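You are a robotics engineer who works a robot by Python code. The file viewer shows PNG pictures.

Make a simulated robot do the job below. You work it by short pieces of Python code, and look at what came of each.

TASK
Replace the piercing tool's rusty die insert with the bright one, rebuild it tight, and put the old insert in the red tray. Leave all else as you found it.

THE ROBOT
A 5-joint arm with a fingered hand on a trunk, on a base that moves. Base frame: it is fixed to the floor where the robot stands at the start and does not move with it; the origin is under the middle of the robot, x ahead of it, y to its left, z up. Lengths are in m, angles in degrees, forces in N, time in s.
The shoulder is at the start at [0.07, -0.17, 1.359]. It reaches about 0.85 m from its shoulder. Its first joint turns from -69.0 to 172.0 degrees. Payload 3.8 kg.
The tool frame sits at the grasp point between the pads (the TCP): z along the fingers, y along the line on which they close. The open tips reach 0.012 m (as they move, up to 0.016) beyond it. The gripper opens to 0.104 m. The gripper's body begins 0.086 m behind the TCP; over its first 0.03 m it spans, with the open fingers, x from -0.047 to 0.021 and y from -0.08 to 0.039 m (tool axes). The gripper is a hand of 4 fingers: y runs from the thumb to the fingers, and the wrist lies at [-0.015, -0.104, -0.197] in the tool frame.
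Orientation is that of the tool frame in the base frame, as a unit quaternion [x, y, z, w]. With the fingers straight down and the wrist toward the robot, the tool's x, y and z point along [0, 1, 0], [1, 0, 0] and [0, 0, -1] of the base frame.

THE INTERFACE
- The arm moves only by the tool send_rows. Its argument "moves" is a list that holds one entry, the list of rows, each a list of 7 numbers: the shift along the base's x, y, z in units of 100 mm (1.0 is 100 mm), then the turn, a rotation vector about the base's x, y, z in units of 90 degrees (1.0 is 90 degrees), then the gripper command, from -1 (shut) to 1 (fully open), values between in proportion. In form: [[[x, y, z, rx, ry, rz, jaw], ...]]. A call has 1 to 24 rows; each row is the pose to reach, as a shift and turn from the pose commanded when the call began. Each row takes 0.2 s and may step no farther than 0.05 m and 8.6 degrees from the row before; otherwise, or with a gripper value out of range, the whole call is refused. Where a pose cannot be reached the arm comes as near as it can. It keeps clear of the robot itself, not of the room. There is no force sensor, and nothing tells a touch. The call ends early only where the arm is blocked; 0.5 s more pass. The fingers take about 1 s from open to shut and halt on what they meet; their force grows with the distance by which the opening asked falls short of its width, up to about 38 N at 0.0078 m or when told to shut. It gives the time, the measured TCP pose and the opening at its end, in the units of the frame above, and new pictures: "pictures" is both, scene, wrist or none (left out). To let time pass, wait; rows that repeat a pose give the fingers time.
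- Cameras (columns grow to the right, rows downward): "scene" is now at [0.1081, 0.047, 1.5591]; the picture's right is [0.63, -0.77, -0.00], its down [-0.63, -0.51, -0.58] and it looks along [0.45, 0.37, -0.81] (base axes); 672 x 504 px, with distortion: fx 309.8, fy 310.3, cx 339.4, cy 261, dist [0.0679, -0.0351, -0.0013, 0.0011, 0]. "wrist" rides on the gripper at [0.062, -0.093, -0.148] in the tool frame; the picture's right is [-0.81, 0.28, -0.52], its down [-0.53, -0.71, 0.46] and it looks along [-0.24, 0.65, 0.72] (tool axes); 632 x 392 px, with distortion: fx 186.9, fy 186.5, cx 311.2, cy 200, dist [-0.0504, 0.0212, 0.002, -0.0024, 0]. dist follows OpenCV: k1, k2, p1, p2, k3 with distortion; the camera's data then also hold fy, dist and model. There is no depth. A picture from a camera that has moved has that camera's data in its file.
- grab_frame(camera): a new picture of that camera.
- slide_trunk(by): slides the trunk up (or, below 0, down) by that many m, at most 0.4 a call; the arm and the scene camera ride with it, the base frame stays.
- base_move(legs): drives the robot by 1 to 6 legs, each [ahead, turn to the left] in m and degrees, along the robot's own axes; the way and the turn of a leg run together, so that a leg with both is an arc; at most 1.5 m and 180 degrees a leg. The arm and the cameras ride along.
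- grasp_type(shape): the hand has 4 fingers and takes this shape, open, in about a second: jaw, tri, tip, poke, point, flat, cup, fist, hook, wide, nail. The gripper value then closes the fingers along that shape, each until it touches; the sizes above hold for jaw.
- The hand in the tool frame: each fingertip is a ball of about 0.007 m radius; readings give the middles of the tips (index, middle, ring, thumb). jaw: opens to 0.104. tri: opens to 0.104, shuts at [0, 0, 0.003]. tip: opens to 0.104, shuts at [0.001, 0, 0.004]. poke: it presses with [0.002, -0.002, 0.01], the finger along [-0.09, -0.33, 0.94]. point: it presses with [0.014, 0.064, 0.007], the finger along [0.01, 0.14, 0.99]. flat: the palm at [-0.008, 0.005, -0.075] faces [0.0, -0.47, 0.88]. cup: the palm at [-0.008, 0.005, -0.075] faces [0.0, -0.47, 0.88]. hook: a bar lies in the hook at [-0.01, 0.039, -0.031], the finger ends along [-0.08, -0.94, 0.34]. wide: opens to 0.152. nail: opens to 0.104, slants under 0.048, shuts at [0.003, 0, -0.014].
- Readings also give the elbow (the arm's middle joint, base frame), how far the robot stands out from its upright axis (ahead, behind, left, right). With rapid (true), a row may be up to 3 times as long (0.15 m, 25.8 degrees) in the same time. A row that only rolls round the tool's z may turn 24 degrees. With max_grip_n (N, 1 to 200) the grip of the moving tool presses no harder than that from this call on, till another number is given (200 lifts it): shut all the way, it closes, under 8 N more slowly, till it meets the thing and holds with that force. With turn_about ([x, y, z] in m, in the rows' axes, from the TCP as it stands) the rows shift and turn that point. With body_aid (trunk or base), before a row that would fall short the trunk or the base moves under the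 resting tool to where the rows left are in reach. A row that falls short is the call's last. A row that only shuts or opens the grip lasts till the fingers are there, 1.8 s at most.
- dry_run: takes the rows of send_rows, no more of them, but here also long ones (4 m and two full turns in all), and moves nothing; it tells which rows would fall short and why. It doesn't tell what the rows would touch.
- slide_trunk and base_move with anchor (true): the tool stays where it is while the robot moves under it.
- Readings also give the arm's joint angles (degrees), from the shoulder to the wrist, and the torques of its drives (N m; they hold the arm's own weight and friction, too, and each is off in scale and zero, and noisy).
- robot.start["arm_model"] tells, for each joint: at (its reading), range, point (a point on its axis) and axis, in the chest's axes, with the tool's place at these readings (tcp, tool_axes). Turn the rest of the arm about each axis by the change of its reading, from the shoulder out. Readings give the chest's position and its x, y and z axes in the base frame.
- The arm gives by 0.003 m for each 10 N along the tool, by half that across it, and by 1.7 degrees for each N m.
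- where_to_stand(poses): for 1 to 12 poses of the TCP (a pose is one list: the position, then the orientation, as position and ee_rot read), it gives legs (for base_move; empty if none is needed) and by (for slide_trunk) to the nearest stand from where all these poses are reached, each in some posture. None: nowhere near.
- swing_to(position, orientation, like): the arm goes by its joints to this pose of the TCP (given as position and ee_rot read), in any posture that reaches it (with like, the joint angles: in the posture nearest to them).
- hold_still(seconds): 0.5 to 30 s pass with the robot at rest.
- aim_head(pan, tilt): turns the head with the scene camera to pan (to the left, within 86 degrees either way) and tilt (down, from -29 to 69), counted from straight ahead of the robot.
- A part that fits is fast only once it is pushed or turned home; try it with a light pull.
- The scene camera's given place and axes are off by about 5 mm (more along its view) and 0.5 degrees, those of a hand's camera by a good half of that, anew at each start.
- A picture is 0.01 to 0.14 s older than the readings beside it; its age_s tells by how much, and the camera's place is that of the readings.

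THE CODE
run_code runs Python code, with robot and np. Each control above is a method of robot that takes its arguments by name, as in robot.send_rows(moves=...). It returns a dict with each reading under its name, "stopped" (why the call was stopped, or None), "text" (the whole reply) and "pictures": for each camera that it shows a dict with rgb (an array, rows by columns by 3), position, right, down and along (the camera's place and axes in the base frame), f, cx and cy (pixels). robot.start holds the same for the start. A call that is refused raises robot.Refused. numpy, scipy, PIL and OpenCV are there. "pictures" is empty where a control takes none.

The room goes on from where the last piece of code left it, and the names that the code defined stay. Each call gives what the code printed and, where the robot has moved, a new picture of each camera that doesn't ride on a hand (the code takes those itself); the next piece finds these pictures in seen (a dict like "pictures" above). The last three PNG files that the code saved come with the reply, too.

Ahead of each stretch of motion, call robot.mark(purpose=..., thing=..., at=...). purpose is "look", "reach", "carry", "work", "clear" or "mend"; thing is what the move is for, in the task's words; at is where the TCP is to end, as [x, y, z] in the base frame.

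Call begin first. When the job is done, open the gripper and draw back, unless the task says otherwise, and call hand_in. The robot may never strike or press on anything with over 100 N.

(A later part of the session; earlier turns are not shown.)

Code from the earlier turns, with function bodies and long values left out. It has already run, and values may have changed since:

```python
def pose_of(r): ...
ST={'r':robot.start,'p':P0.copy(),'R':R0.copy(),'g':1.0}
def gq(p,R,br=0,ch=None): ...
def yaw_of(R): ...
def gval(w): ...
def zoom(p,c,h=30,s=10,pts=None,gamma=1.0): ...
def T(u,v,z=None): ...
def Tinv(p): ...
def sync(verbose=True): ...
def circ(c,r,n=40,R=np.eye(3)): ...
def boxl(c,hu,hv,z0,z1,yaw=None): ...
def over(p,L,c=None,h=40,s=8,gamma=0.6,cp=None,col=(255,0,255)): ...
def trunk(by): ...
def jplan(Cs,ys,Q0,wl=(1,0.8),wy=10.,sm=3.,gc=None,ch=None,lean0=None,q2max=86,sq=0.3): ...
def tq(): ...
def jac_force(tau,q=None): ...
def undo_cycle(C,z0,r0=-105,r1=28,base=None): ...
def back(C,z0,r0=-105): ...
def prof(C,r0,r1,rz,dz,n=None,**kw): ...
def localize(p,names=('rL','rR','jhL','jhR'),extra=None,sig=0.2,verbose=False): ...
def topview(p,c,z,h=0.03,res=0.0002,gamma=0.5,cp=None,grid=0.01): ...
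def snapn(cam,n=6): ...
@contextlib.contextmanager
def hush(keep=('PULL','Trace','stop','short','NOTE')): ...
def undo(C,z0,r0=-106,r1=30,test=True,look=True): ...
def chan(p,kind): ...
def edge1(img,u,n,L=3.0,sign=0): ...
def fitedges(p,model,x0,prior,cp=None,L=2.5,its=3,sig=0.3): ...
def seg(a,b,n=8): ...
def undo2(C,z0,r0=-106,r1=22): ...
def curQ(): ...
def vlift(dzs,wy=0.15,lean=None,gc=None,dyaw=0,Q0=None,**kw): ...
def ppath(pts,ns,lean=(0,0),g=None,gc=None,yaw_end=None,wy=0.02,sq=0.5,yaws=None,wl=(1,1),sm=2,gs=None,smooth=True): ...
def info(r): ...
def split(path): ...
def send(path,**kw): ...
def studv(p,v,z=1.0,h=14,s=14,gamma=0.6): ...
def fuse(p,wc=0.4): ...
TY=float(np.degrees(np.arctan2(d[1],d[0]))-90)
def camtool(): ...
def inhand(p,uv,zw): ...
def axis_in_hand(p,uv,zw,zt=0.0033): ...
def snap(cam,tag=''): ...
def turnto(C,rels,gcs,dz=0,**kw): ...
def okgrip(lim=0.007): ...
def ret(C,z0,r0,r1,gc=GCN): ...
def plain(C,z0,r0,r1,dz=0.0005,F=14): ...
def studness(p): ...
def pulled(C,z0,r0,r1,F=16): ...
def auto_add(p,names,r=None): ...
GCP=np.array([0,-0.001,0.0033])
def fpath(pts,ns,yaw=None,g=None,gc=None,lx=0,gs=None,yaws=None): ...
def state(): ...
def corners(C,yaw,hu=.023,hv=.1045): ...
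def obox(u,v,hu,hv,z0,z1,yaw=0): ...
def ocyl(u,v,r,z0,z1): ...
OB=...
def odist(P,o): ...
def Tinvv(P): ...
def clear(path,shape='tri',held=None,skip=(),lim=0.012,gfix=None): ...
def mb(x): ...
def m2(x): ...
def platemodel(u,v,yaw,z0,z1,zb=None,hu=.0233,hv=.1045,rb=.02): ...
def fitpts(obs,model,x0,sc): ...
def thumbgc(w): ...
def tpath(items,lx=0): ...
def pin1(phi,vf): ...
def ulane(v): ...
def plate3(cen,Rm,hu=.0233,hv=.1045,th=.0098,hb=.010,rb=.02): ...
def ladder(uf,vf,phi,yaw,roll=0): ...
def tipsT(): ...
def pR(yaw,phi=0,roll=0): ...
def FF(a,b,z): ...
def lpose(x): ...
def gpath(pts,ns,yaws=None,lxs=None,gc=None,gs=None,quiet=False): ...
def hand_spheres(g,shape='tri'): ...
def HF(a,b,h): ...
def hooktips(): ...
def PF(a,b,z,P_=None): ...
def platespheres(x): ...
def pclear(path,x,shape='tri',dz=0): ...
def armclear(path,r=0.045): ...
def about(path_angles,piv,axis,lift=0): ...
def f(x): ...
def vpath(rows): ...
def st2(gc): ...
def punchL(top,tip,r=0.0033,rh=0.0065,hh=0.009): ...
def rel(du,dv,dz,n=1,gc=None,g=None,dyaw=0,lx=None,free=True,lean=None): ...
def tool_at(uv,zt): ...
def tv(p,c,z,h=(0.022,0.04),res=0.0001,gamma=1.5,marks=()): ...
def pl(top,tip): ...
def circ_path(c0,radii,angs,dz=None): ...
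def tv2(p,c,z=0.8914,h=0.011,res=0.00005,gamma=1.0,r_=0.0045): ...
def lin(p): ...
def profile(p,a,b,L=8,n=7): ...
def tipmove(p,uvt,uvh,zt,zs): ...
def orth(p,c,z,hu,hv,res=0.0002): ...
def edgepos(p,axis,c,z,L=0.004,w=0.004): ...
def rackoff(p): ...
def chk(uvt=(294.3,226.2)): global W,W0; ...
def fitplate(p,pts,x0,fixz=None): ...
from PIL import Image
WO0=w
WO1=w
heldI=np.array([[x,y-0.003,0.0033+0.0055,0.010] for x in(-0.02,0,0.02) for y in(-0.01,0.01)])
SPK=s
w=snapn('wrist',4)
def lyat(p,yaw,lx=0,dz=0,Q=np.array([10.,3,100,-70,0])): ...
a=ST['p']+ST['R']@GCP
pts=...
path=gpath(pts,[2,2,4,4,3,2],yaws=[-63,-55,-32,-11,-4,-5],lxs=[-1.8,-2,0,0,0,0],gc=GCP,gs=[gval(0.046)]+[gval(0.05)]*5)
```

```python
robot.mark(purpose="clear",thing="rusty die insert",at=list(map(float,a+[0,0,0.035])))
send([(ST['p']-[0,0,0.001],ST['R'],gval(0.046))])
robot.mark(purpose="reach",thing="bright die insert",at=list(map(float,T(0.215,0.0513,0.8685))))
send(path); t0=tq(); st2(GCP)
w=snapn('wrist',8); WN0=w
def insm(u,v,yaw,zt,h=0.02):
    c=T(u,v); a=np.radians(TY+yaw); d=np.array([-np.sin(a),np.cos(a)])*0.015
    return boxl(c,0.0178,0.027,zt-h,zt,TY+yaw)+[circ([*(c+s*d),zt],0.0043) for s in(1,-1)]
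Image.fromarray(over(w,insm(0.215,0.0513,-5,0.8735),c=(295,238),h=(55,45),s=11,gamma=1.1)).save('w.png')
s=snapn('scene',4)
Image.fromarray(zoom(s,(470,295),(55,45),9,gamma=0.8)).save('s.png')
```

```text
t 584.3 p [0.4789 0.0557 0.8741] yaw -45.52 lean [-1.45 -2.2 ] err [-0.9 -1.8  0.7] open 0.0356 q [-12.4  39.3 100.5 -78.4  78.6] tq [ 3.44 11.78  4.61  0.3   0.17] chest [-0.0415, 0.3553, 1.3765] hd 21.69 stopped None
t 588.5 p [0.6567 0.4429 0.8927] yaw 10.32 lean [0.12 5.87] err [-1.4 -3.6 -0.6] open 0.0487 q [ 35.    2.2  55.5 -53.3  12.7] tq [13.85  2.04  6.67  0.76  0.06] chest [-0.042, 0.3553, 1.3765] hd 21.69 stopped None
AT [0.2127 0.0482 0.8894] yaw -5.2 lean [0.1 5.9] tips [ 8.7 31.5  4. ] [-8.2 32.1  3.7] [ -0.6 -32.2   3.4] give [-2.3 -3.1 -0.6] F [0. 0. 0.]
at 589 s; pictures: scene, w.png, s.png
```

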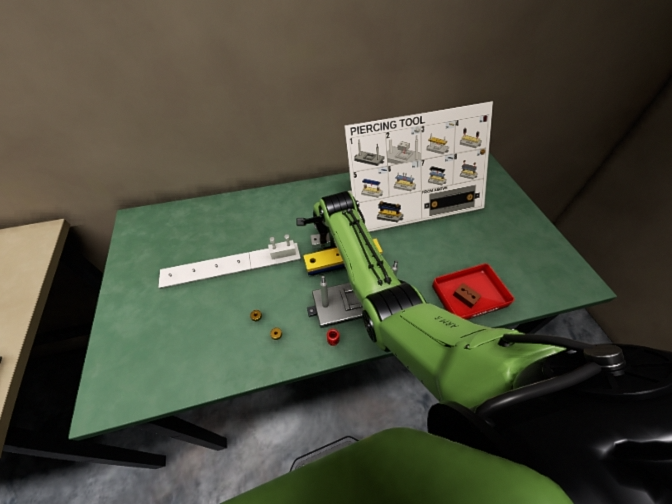

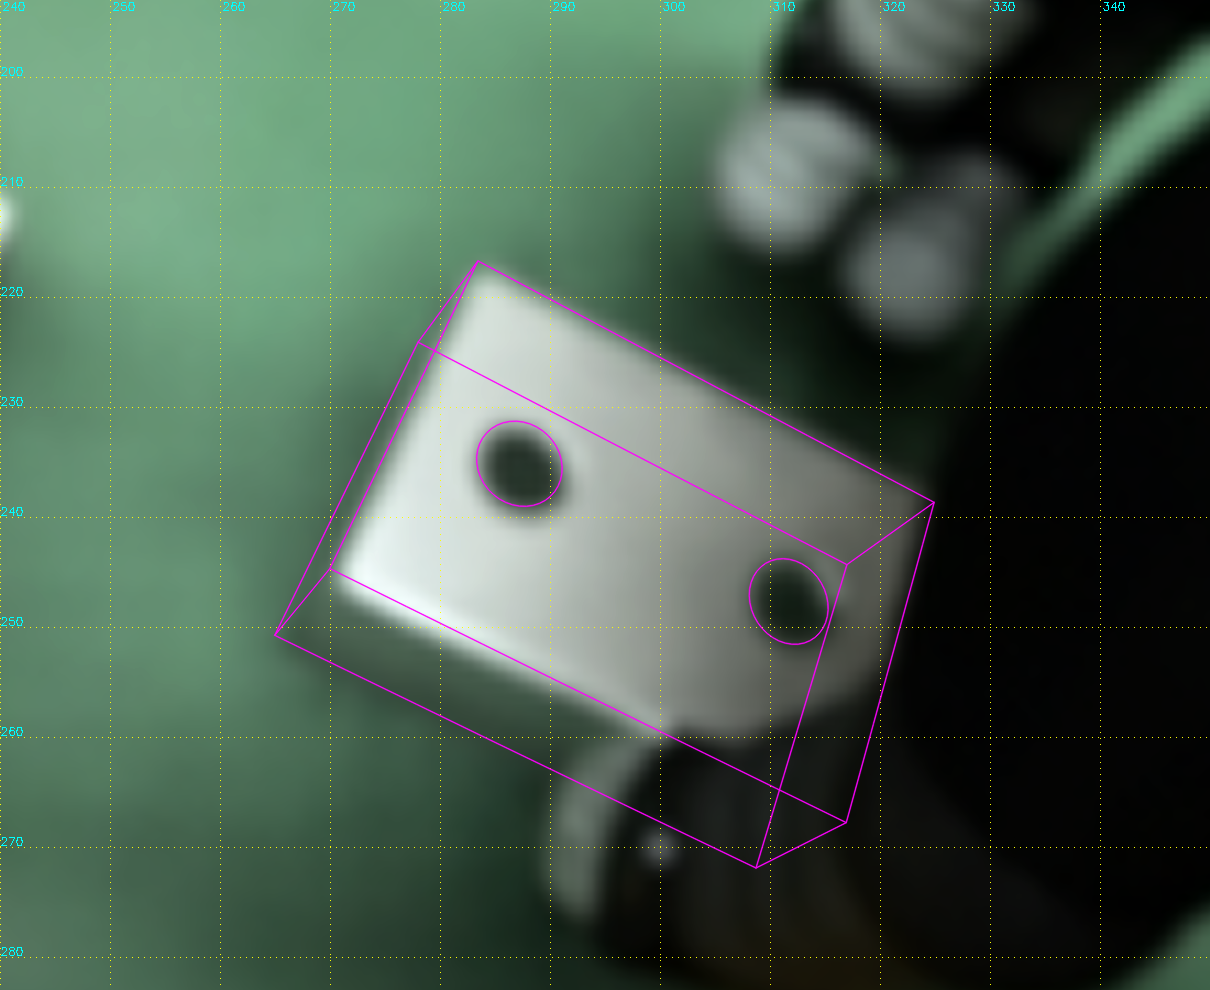

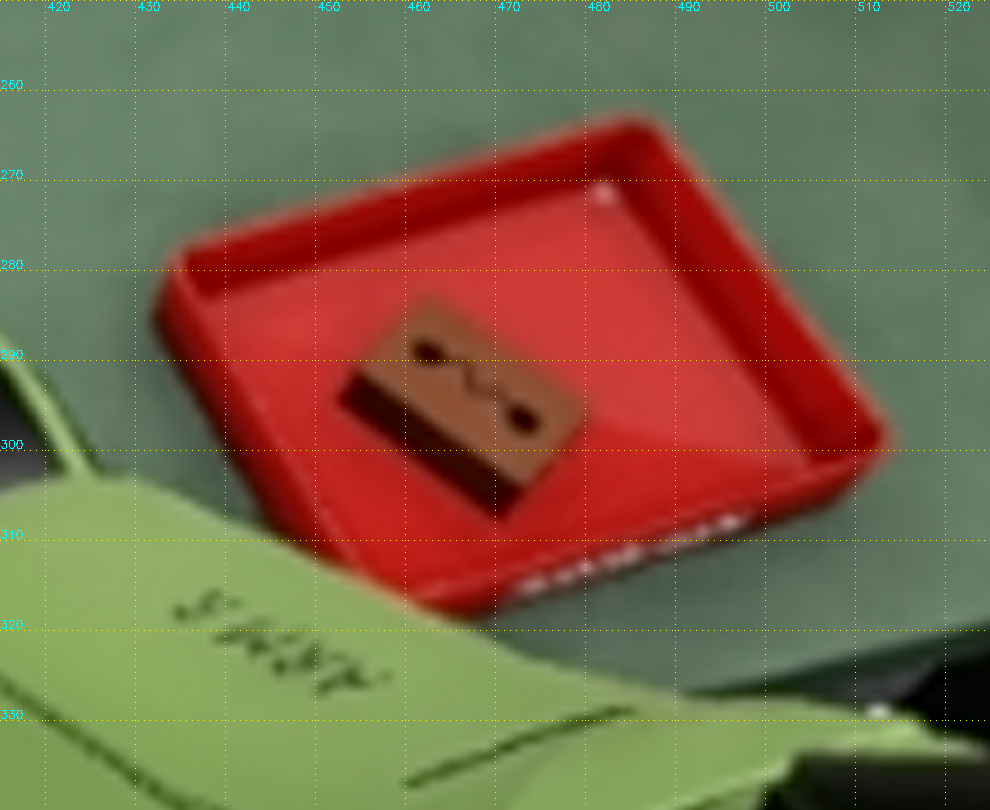

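```python
sync()
p=gpath([T(0.2162,0.0528,0.8685)],[2],yaws=-5,lxs=0,gc=GCP,gs=gval(0.047))
send(p); t0=tq(); st2(GCP)
w=snapn('wrist',4)
Image.fromarray(over(w,insm(0.2143,0.0513,-5,0.8735),c=(300,235),h=(55,45),s=11,gamma=1.1)).save('w.png')
```

```text
sync shift [-0.   0.5  0.4] spread [0.8 0.2 0.4] meas-cmd [-1.4 -4.1 -0.9] rot [-0.15  0.09 -0.18]
yaw [-5. -5.] lx [0. 0.] ly [6.1 6.2] q [ 36.   2.  49. -48.  13.]
t 589.4 p [0.6596 0.4468 0.8725] yaw 10.58 lean [0.25 6.05] err [ 0.7 -1.5  0.7] open 0.0477 q [ 36.6   1.9  48.2 -47.7  12.6] tq [15.01  1.41  6.36  0.84  0.05] chest [-0.0418, 0.3555, 1.3765] hd 21.69 stopped None
AT [0.2165 0.0512 0.8692] yaw -4.9 lean [0.3 6. ] tips [ 9.3 31.5  3.7] [-8.  30.8  4.7] [ -0.4 -31.7   2.7] give [ 0.3 -1.6  0.7] F [0. 0. 0.]
at 589 s; pictures: scene, w.png
```

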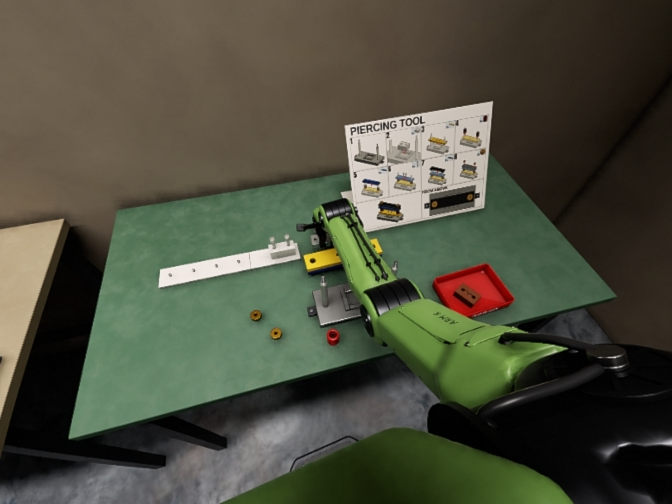

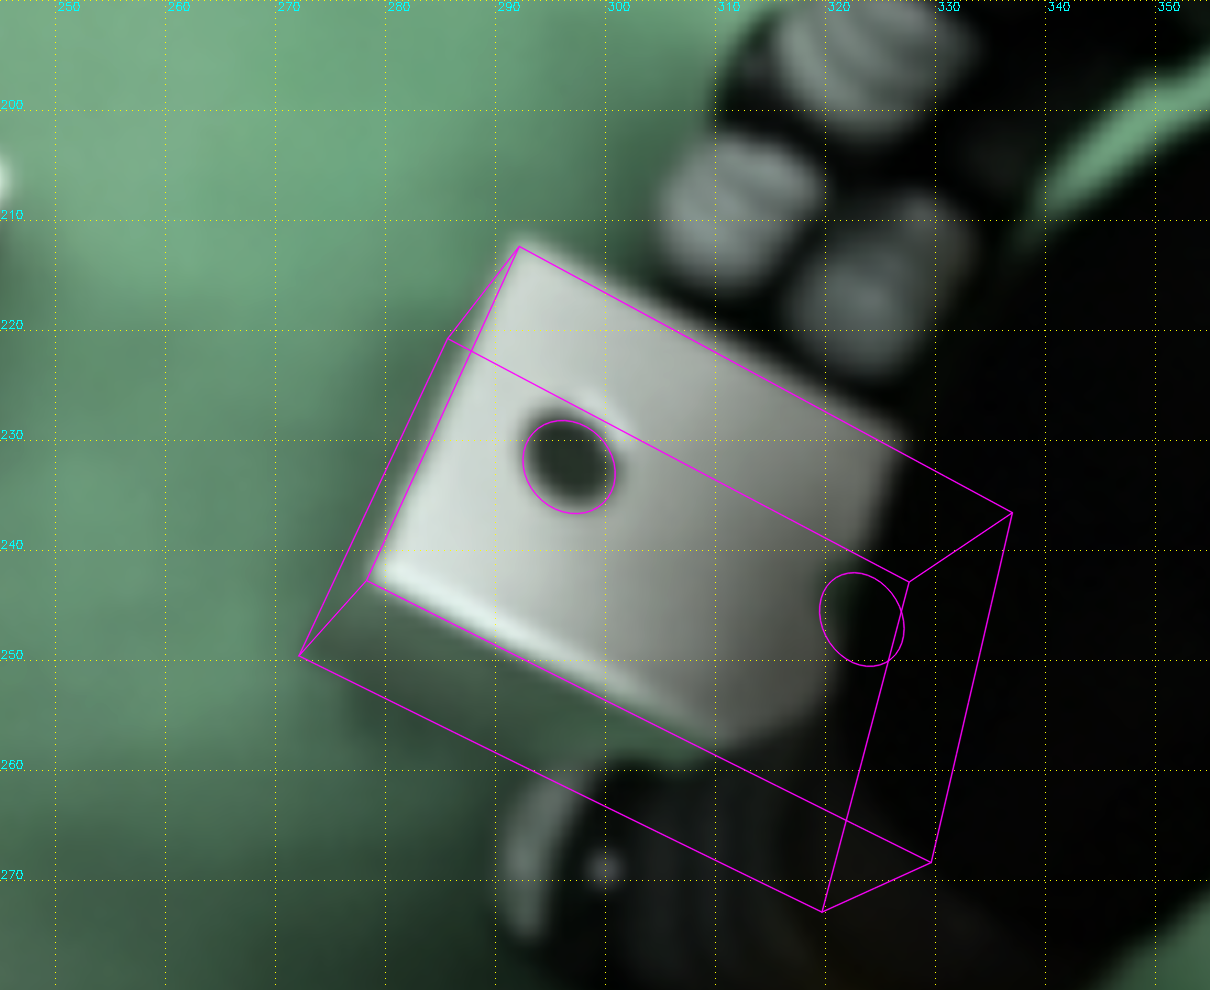

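```python
send([(ST['p']-[0,0,0.0006],ST['R'],-1.)]*2,max_grip_n=8); st2(GCP)
f=np.array(ST['r']['fingertips'])*1000
if abs(f[0][1]-f[1][1])<3.5:
    robot.mark(purpose="work",thing="bright die insert",at=list(map(float,T(0.215,0.0513,0.868))))
    a=ST['p']+ST['R']@GCP
    p=gpath([a-[0,0,0.0008]],[3],yaws=6,lxs=0,gc=GCP)
    send(p); st2(GCP)
w=snapn('wrist',8); WN1=w
P,R=pose_of(ST['r']); c=Tinv(P+R@GCP)
Image.fromarray(over(w,insm(c[0]-0.002,c[1],yaw_of(R)-TY,0.8735),c=(300,235),h=(55,45),s=11,gamma=1.1)).save('w.png')
```

```text
t 590.7 p [0.6592 0.4468 0.8724] yaw 10.58 lean [0.25 6.05] err [ 0.3 -1.5  1.2] open 0.0306 q [ 36.6   1.9  48.3 -47.7  12.6] tq [14.85  2.17  6.69  0.79  0.13] chest [-0.0403, 0.3552, 1.3754] hd 21.69 stopped None
AT [0.2161 0.0513 0.8691] yaw -4.9 lean [0.3 6. ] tips [ 8.9 20.3  4.4] [-8.8 21.5  3.3] [ -0.3 -26.1   3.3] give [-0.1 -1.5  1.2] F [-0.3 -0.8  0.7]
yaw [-1.3  2.3  6. ] lx [0. 0. 0.] ly [ 3.6  1.1 -1.4] q [ 38.   1.  47. -48.  -1.]
t 591.7 p [0.6594 0.4484 0.8722] yaw 21.77 lean [-0.3  -1.46] err [ 0.7 -0.5  1.8] open 0.0293 q [ 37.6   1.2  47.  -47.3  -0.9] tq [12.87  0.96  5.14  0.3   0.01] chest [-0.0401, 0.3551, 1.3754] hd 21.69 stopped None
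AT [0.2167 0.0522 0.8689] yaw 6.3 lean [-0.3 -1.5] tips [ 8.9 20.3  4.4] [-8.3 22.1  4.2] [  0.7 -25.5   3.1] give [ 0.5 -0.6  1.8] F [-1.7 -0.1 -2.1]
at 592 s; pictures: scene, w.png
```

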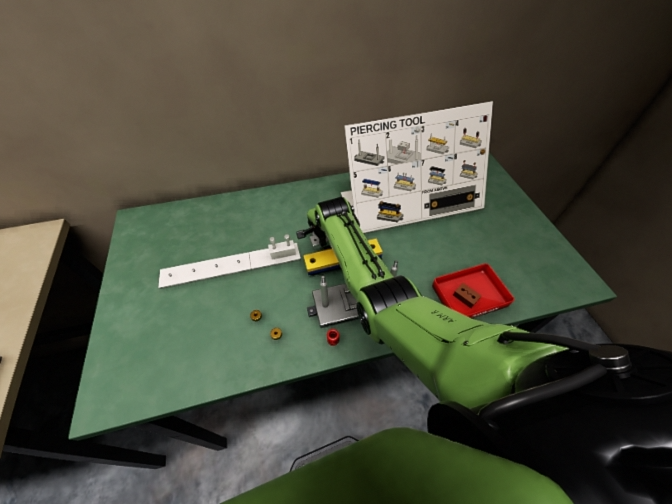

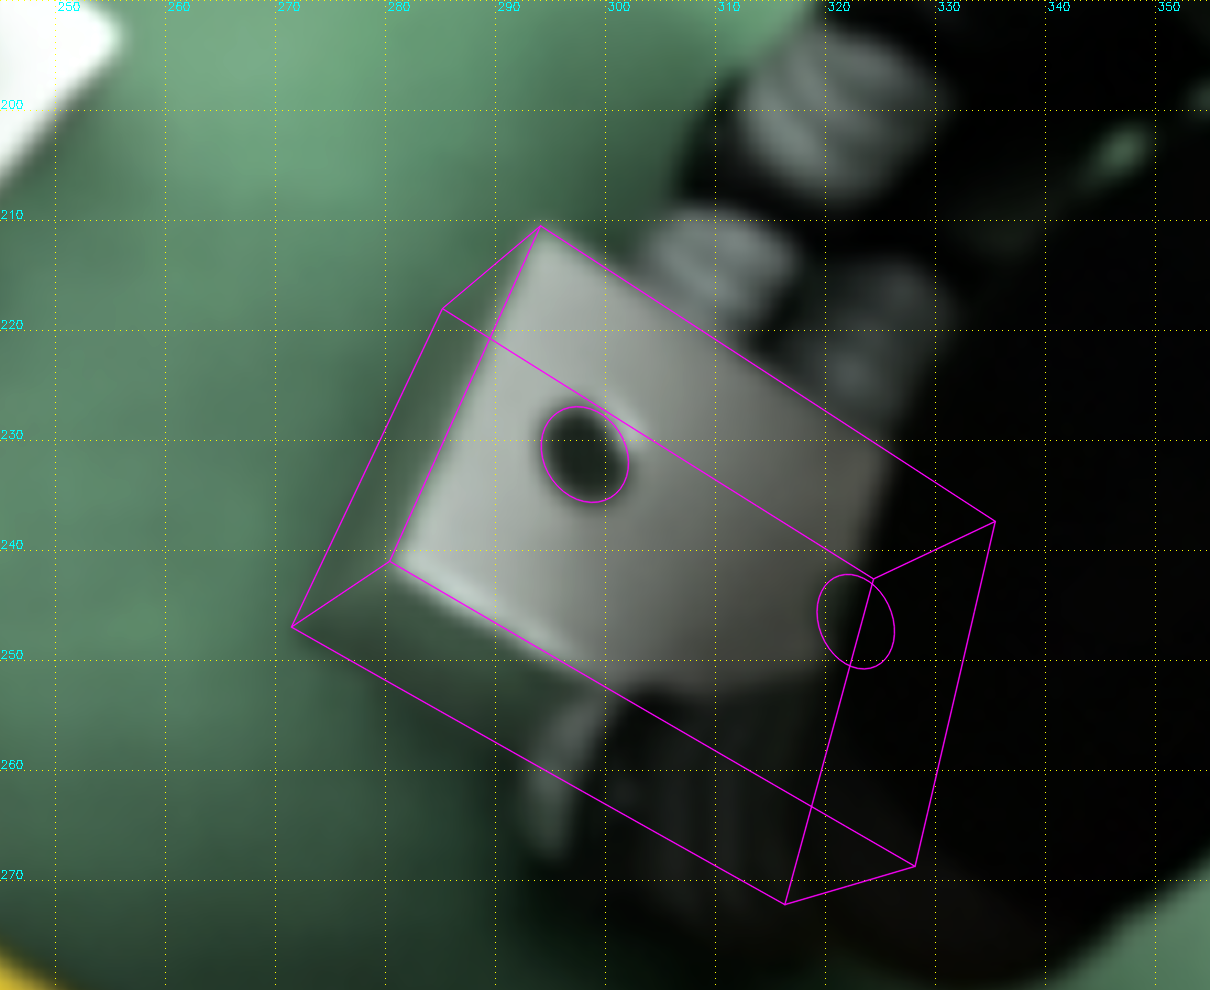

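```python
OB.pop('new')
robot.mark(purpose="carry",thing="bright die insert",at=list(map(float,T(0.002,0,0.8895))))
send([(ST['p']+[0,0,0.001],ST['R'],-1.)],max_grip_n=15); st2(GCP)
pts=[T(0.214,0.051,0.91),T(0.185,0.042,0.938),T(0.11,0.022,0.942),T(0.035,0.003,0.935),T(0.006,0,0.922),T(0.003,0,0.905)]
path=gpath(pts,[2,1,3,3,1,2],yaws=[6,5,3,0.5,0,0],lxs=0,gc=GCP)
clear(path,held=heldI,gfix=gval(0.032),lim=0.02)
send(path); t0=tq(); st2(GCP); sync()
w=snapn('wrist',8); WN2=w
P,R=pose_of(ST['r']); c=Tinv(P+R@GCP)
LF=boxl(T(0,0),0.03,0.039,0.874,0.880)
Image.fromarray(over(w,insm(c[0]-0.002,c[1],yaw_of(R)-TY,c[2]+0.0046)+LF,c=(292,240),h=(55,45),s=11,gamma=1.0)).save('w.png')
```

```text
t 592.8 p [0.6589 0.4483 0.872 ] yaw 21.61 lean [-0.3  -1.46] err [ 0.2 -0.6  0.6] open 0.0293 q [ 37.4   1.2  47.3 -47.4  -0.8] tq [13.84  2.57  5.71  0.34 -0.01] chest [-0.0401, 0.3553, 1.3754] hd 21.70 stopped None
AT [0.2162 0.0522 0.8687] yaw 6.1 lean [-0.3 -1.5] tips [ 7.7 20.5  4.3] [-9.1 21.3  4.5] [  0.7 -25.5   3.1] give [ 0.  -0.6  0.6] F [-1.8 -2.3  0.1]
yaw [ 6.   6.   5.   4.3  3.7  3.   2.2  1.3  0.5 -0.  -0.  -0. ] lx [ 0.  0. -0. -0. -0. -0. -0. -0. -0. -0. -0. -0.] ly [-1.5 -1.6 -1.7 -1.8 -1.9 -2.1 -2.2 -2.2 -2.3 -1.9 -1.8 -1.7] q [ -2.   6. 112. -74.   8.]
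clearances mm: {'frame/HELD': (np.float64(6.9), 11), 'table/HELD': (np.float64(9.1), 0), 'frame/finger': (np.float64(15.0), 11), 'frame/thumb': (np.float64(16.3), 11), 'table/finger': (np.float64(17.1), 0), 'base/HELD': (np.float64(17.4), 11), 'table/thumb': (np.float64(18.4), 0)}
t 596.4 p [0.4673 0.3405 0.9086] yaw 15.52 lean [ 0.17 -1.86] err [-0.1 -0.4  0.3] open 0.0286 q [ -2.3   6.6 112.4 -73.7   7.9] tq [7.19 2.44 7.24 0.9  0.1 ] chest [-0.0408, 0.356, 1.3759] hd 21.69 stopped None
AT [ 0.0028 -0.0004  0.9053] yaw 0.0 lean [ 0.2 -1.9] tips [ 9.3 19.7  3.8] [-9.1 21.3  4.5] [  0.  -24.4   2.9] give [-0.2 -0.4  0.3] F [0. 0. 0.]
sync shift [ 0.1 -0.5 -0.2] spread [0.4 1.  0.5] meas-cmd [-0.2  0.   0.5] rot [-0.22  0.12  0.02]
at 596 s; pictures: scene, w.png
```

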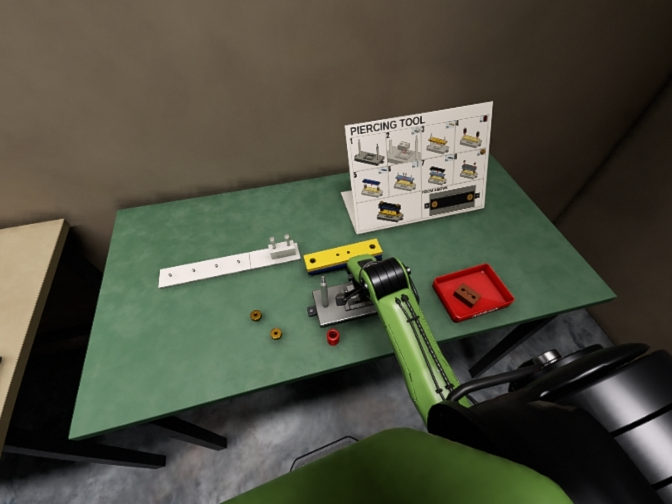

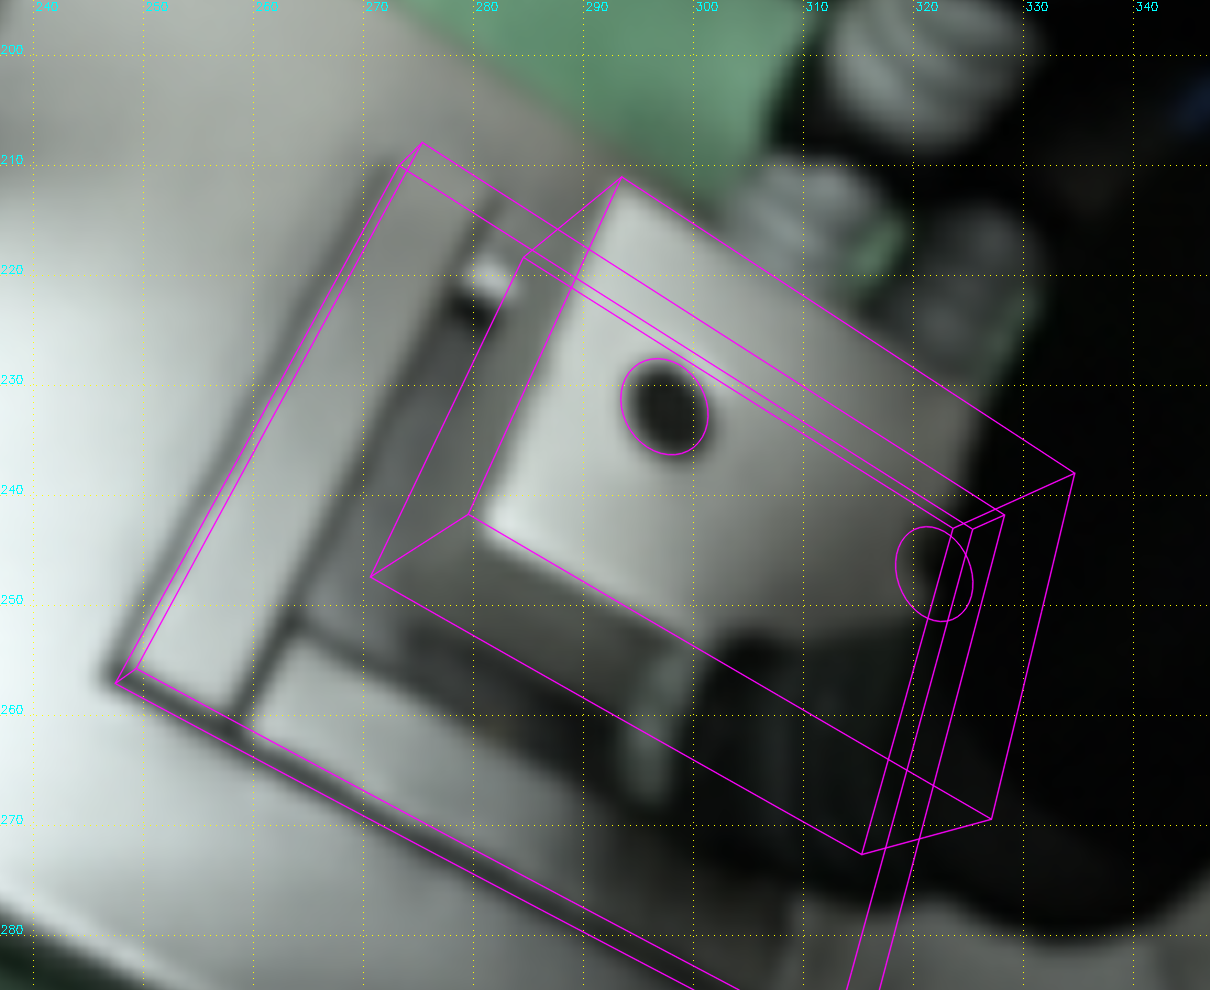

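```python
P,R=pose_of(ST['r']); c=Tinv(P+R@GCP); zt=c[2]+0.0046
a=topview(WN2,(0,0.005),zt,h=(0.035,0.04),res=0.0001,gamma=0.9,grid=0.005)
b=topview(WN2,(0,0.005),0.880,h=(0.035,0.04),res=0.0001,gamma=0.9,grid=0.005)
Image.fromarray(np.hstack([a,b])).save('w.png')
a=topview(WO0,(0,0.005),0.894,h=(0.035,0.04),res=0.0001,gamma=0.7,grid=0.005)
b=topview(WO0,(0,0.005),0.880,h=(0.035,0.04),res=0.0001,gamma=0.7,grid=0.005)
Image.fromarray(np.hstack([a,b])).save('w2.png')
```

```text
at 596 s; pictures: w.png, w2.png
```

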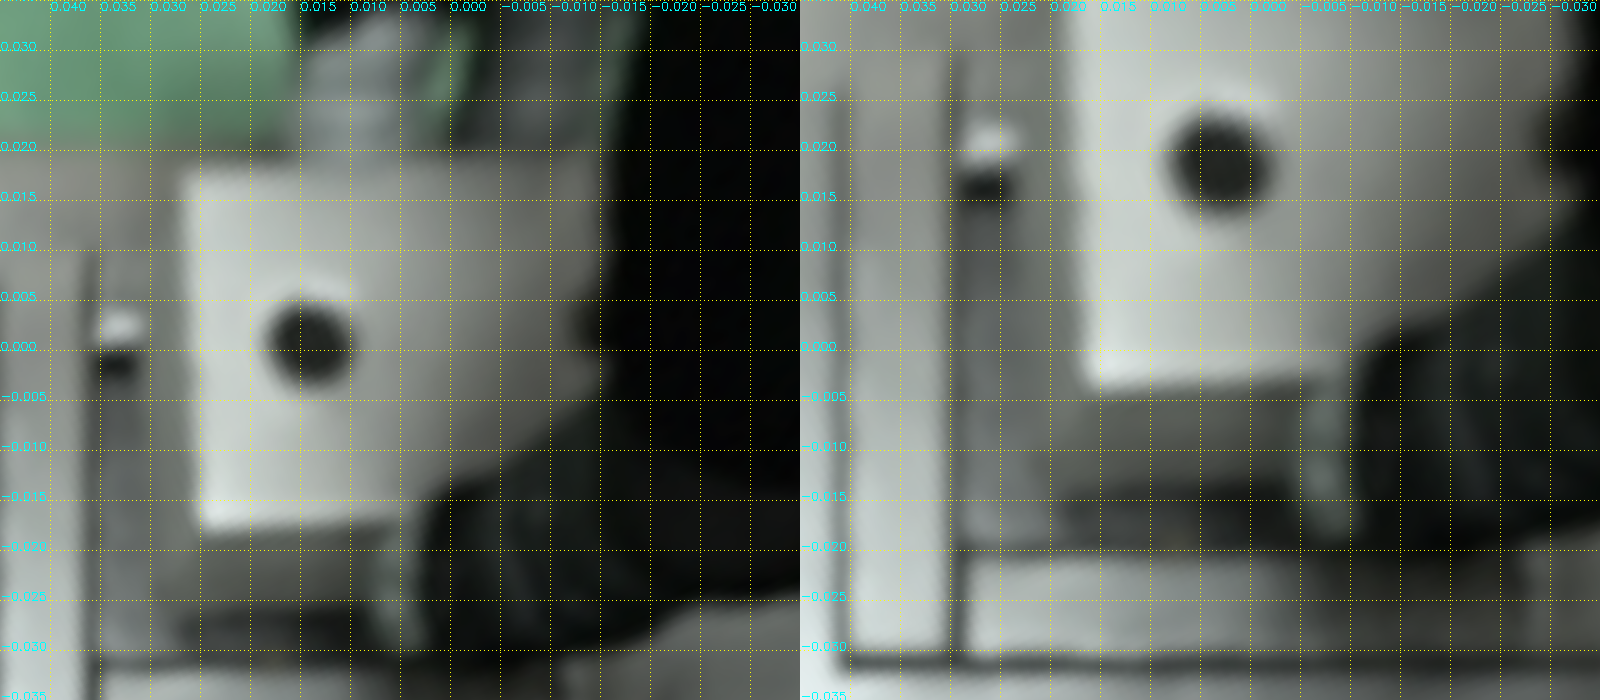

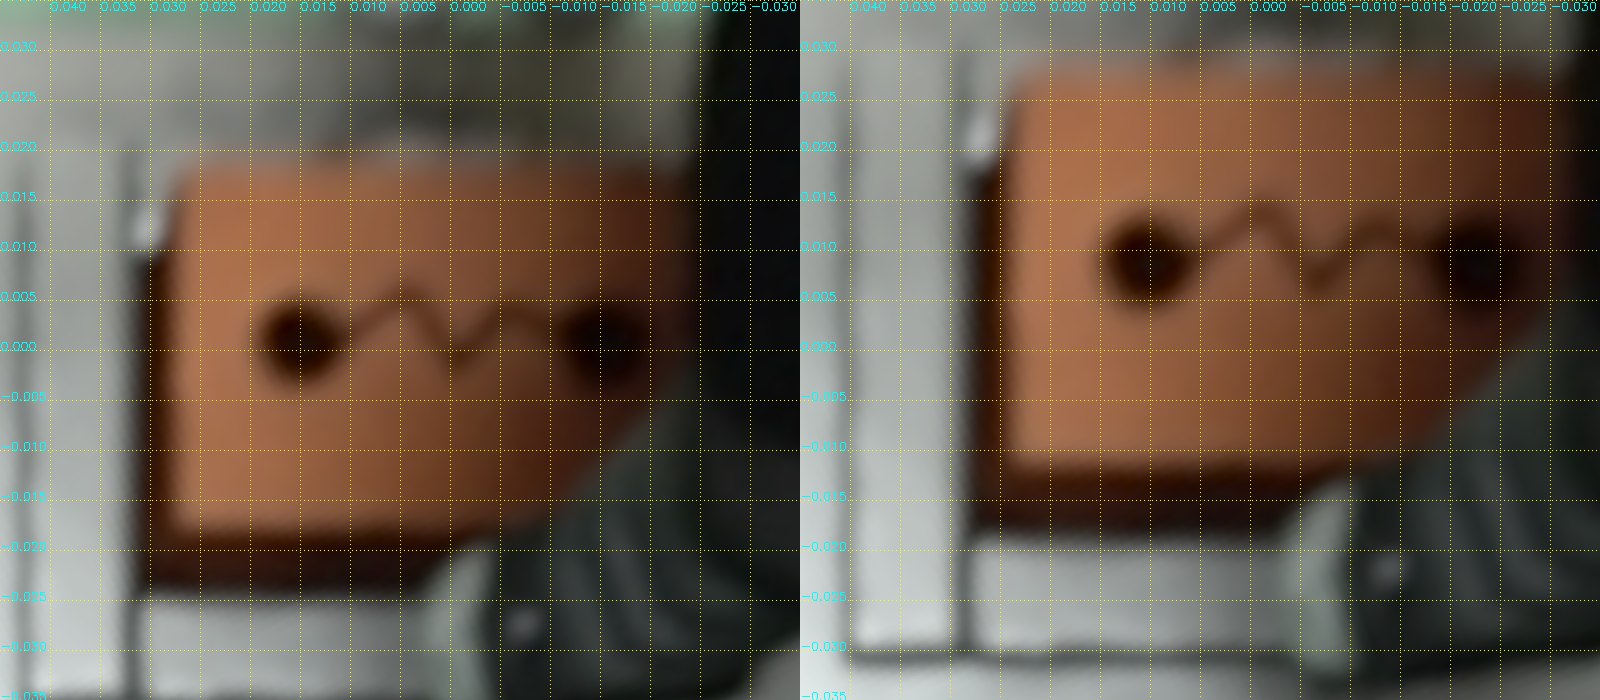

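```python
p=rel(-1.2,1.5,-5,n=1,gc=GCP,free=False,dyaw=-3)
send(p); t0=tq(); st2(GCP)
w=snapn('wrist',8); WN3=w
P,R=pose_of(ST['r']); c=Tinv(P+R@GCP); zt=c[2]+0.0046
a=topview(w,(0,0.005),zt,h=(0.035,0.04),res=0.0001,gamma=0.9,grid=0.005)
b=topview(w,(0,0.005),0.880,h=(0.035,0.04),res=0.0001,gamma=0.9,grid=0.005)
Image.fromarray(np.hstack([a,b])).save('w.png')
```

```text
yaw -3.0 lean [0.  0.5] q [ -3.   7. 112. -72.  12.]
t 597.0 p [0.4667 0.3409 0.904 ] yaw 12.59 lean [0.29 0.36] err [ 0.7 -0.5  0.9] open 0.0286 q [ -2.8   6.7 111.9 -72.8  11.8] tq [6.29 3.71 7.98 1.08 0.13] chest [-0.0407, 0.356, 1.3759] hd 21.69 stopped None
AT [0.0023 0.0003 0.9007] yaw -2.9 lean [0.3 0.4] tips [ 9.3 19.7  3.8] [-9.1 21.3  4.5] [  0.  -24.4   2.9] give [ 0.5 -0.7  0.9] F [0. 0. 0.]
at 597 s; pictures: scene, w.png
```

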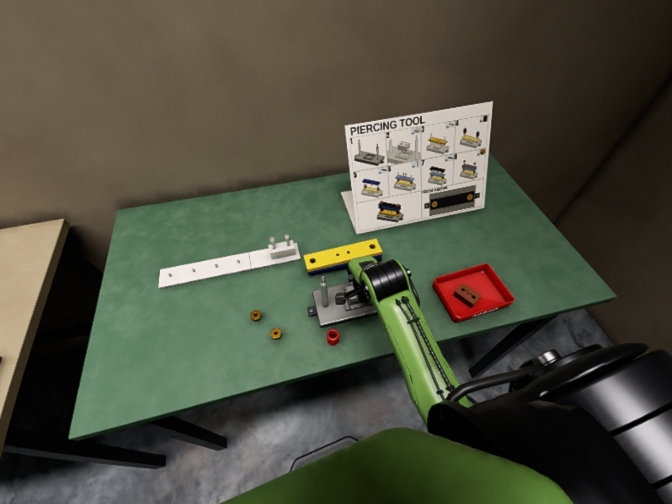

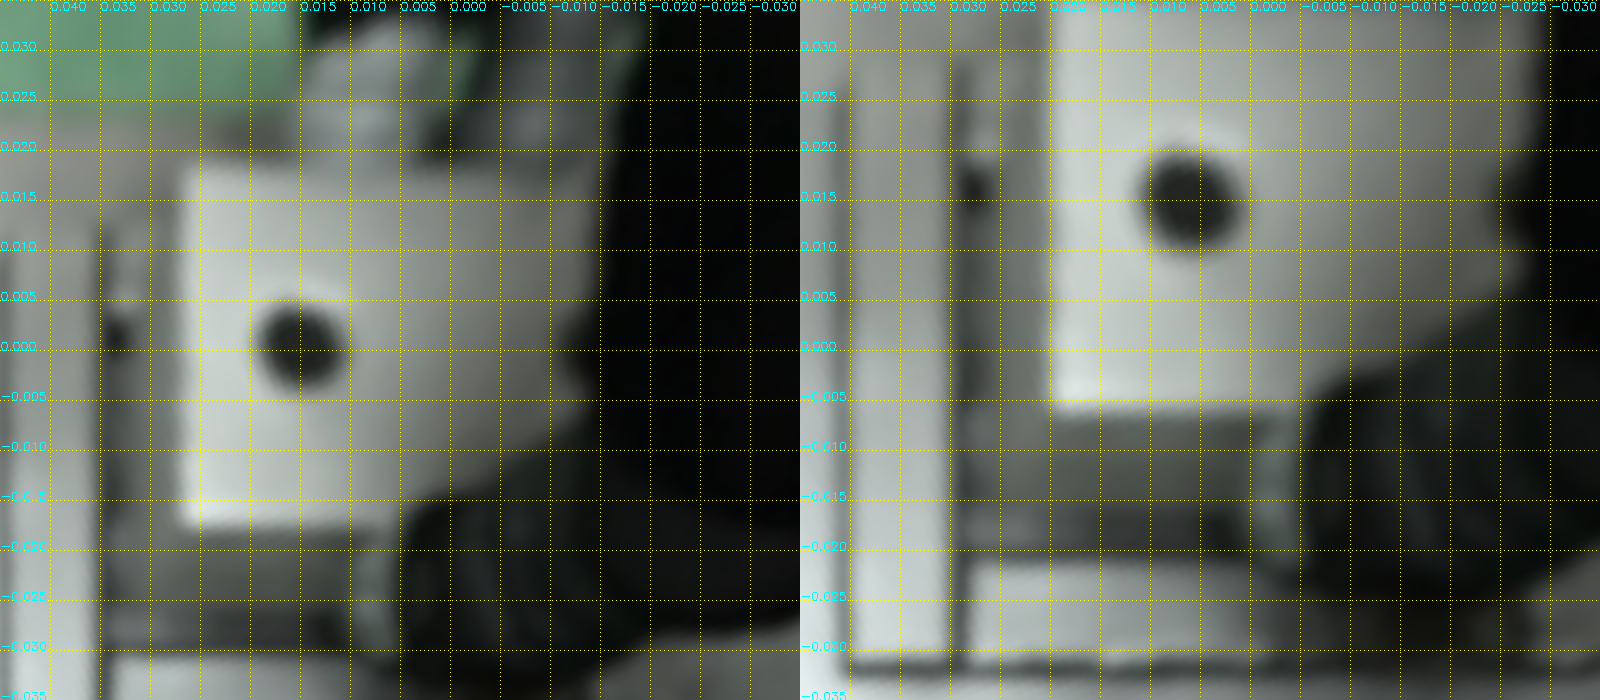

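```python
trunk(-0.012); st2(GCP)
w=snapn('wrist',8); WN4=w
a=topview(w,(0,0.005),0.894,h=(0.035,0.04),res=0.0001,gamma=0.9,grid=0.005)
b=topview(WO1,(0,0.005),0.894,h=(0.035,0.04),res=0.0001,gamma=0.7,grid=0.005)
Image.fromarray(np.hstack([a,b])).save('w.png')
```

```text
t 597.9 p [0.466  0.341  0.8944] yaw 12.66 lean [0.05 0.25] err [-0.  -0.4  3.3] open 0.0289 q [ -2.8   6.7 112.2 -73.   11.7] tq [6.13 2.57 6.4  0.9  0.08] chest [-0.041, 0.3557, 1.3638] hd 21.69 stopped None
AT [0.0016 0.0006 0.8911] yaw -2.8 lean [0.1 0.3] tips [ 9.3 19.7  3.8] [-9.1 21.3  4.5] [  0.3 -24.9   2.9] give [-0.1 -0.4  3.3] F [ 1.4  1.8 -4.6]
at 598 s; pictures: scene, w.png
```

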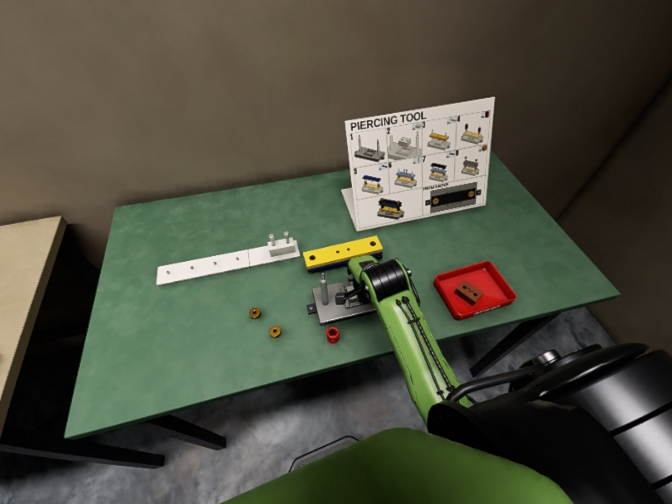

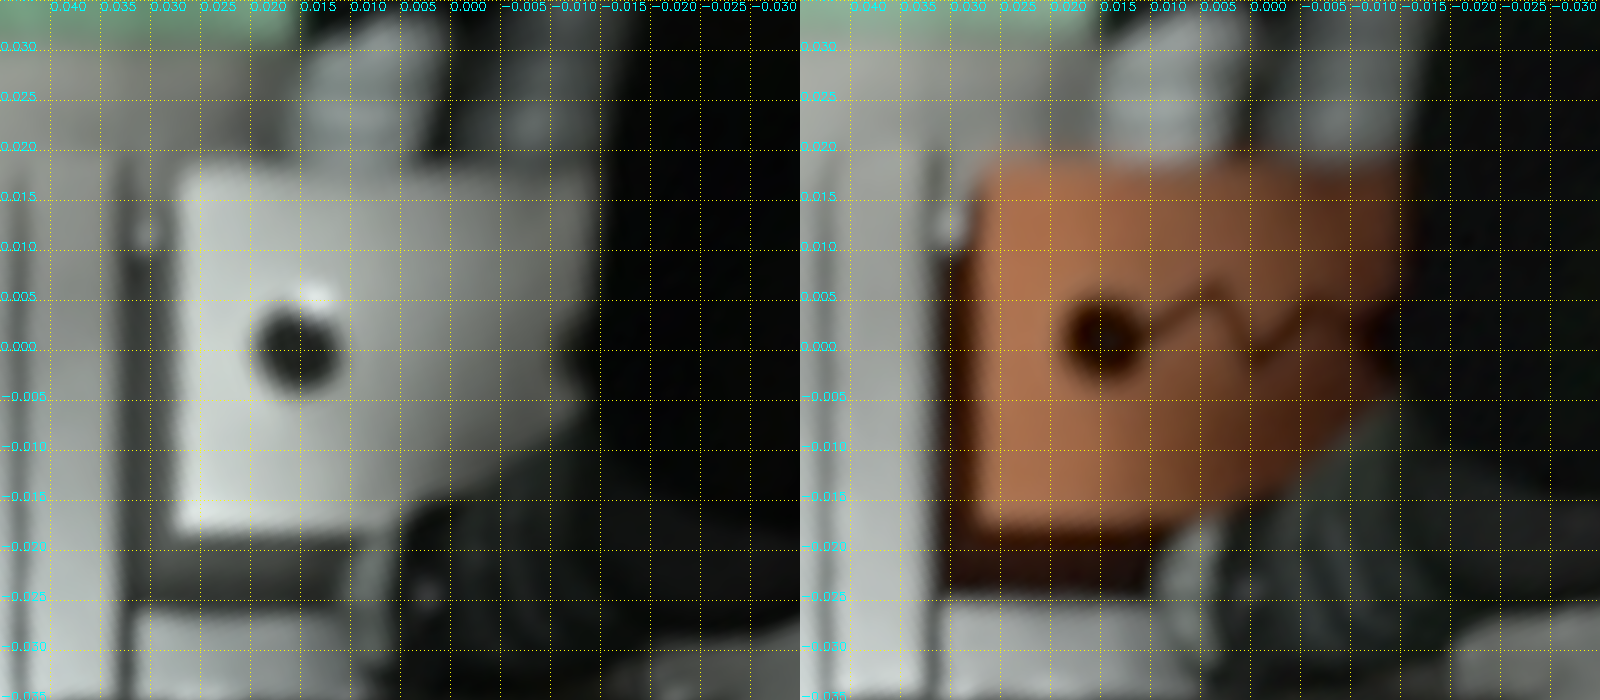

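```python
robot.mark(purpose="work",thing="bright die insert",at=list(map(float,T(0.0016,0.0006,0.8895))))
trunk(-0.003); st2(GCP)
w=snapn('wrist',8); WN5=w
a=topview(w,(0,0.005),0.894,h=(0.035,0.04),res=0.0001,gamma=0.9,grid=0.005)
b=topview(WO0,(0,0.005),0.894,h=(0.035,0.04),res=0.0001,gamma=0.7,grid=0.005)
Image.fromarray(np.hstack([a,b])).save('w.png')
```

```text
t 598.5 p [0.4659 0.3412 0.8939] yaw 12.66 lean [-0.05  0.48] err [-0.1 -0.2  5.8] open 0.0292 q [ -2.7   6.7 112.5 -73.3  11.6] tq [4.48 2.41 4.83 0.32 0.12] chest [-0.0403, 0.3545, 1.3601] hd 21.68 stopped None
AT [0.0016 0.0008 0.8906] yaw -2.8 lean [-0.1  0.5] tips [ 9.3 19.7  3.8] [-8.9 21.1  3.1] [ -1.2 -24.9   2.8] give [-0.2 -0.2  5.8] F [ 0.5  2.3 -8.4]
at 599 s; pictures: scene, w.png
```

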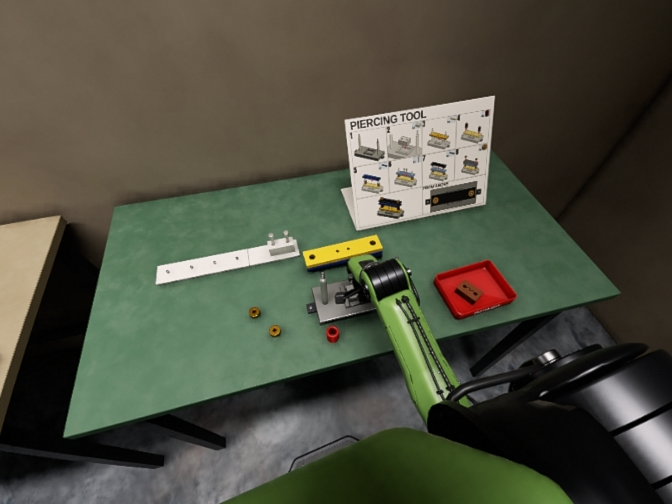

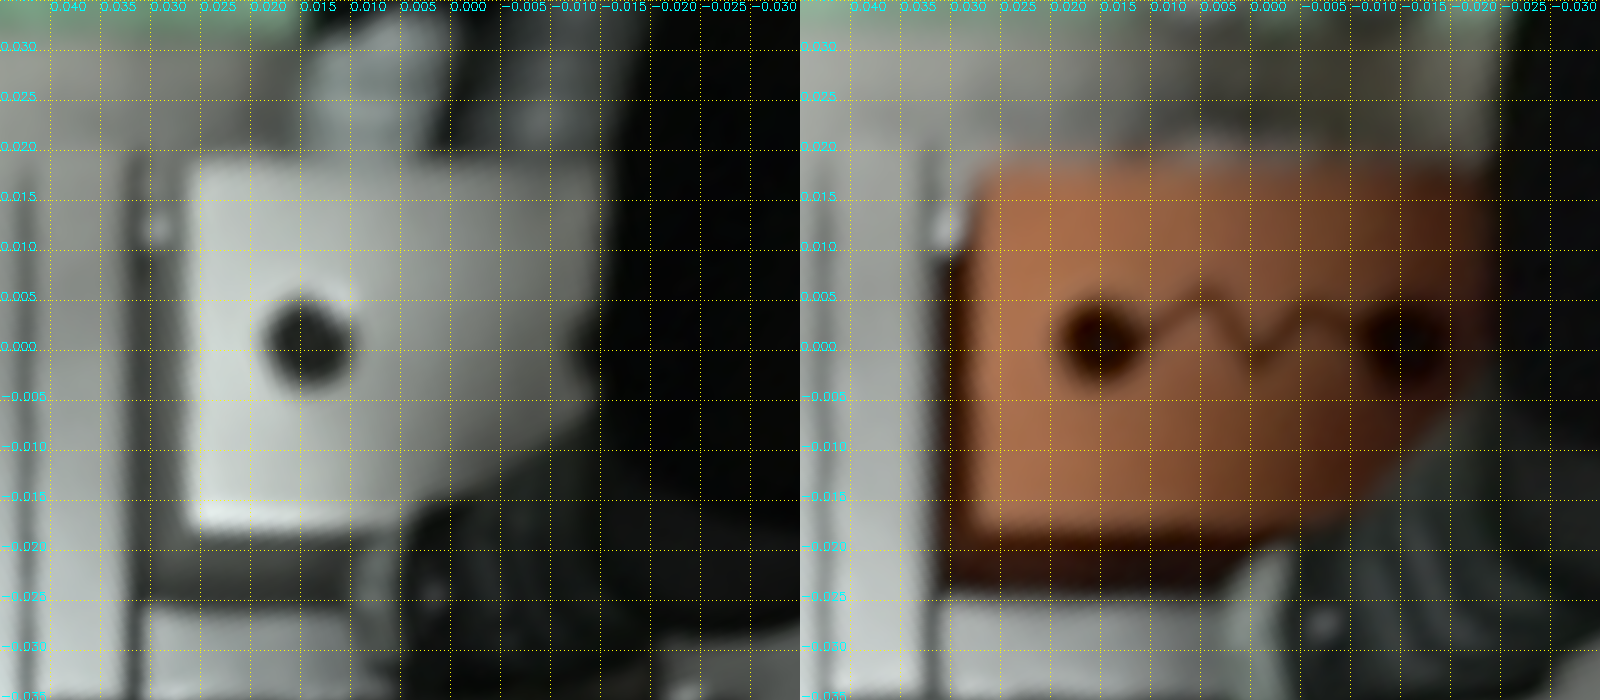

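```python
sync()
robot.mark(purpose="clear",thing="bright die insert",at=list(map(float,T(0.001,0,0.905))))
P,R=pose_of(ST['r']); a=ST['p']+ST['R']@GCP
send([(ST['p']+[0,0,0.005],ST['R'],gval(0.040)),(ST['p']+[0,0,0.006],ST['R'],gval(0.05))])
path=gpath([T(0.001,0,0.906)],[1],yaws=0,lxs=0,gc=GCP,gs=gval(0.054))
send(path); st2(GCP)
w=snapn('wrist',8); WN6=w
a=topview(w,(0,0.005),0.894,h=(0.035,0.04),res=0.0001,gamma=0.9,grid=0.005)
b=topview(WO0,(0,0.005),0.894,h=(0.035,0.04),res=0.0001,gamma=0.7,grid=0.005)
Image.fromarray(np.hstack([a,b])).save('w.png')
```

```text
sync shift [ 0.2 -0.4  0.9] spread [0.3 0.3 0.2] meas-cmd [-0.3  0.2  4.8] rot [-0.   -0.06  0.16]
t 599.4 p [0.4653 0.3408 0.8964] yaw 12.66 lean [0.2  0.43] err [-0.9 -0.2  1.3] open 0.04 q [ -2.6   6.7 113.  -74.1  11.7] tq [6.06 3.57 6.31 0.66 0.09] chest [-0.0428, 0.355, 1.3604] hd 21.70 stopped None
yaw [-0.] lx [-0.] ly [-1.9] q [ -2.   7. 115. -77.   8.]
t 600.3 p [0.4644 0.3392 0.9119] yaw 15.53 lean [-0.22 -1.99] err [-1.1 -1.2  2.6] open 0.0539 q [ -2.2   6.8 115.8 -76.8   8. ] tq [5.66 2.86 5.62 0.7  0.13] chest [-0.0425, 0.3549, 1.3604] hd 21.69 stopped None
AT [-0.0004 -0.0009  0.9086] yaw 0.0 lean [-0.2 -2. ] tips [ 9. 34.  4.] [-7.9 33.9  4.3] [  0.1 -34.7   3.3] give [-1.4 -0.9  2.6] F [ 1.8  1.8 -6.5]
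at 600 s; pictures: scene, w.png
```

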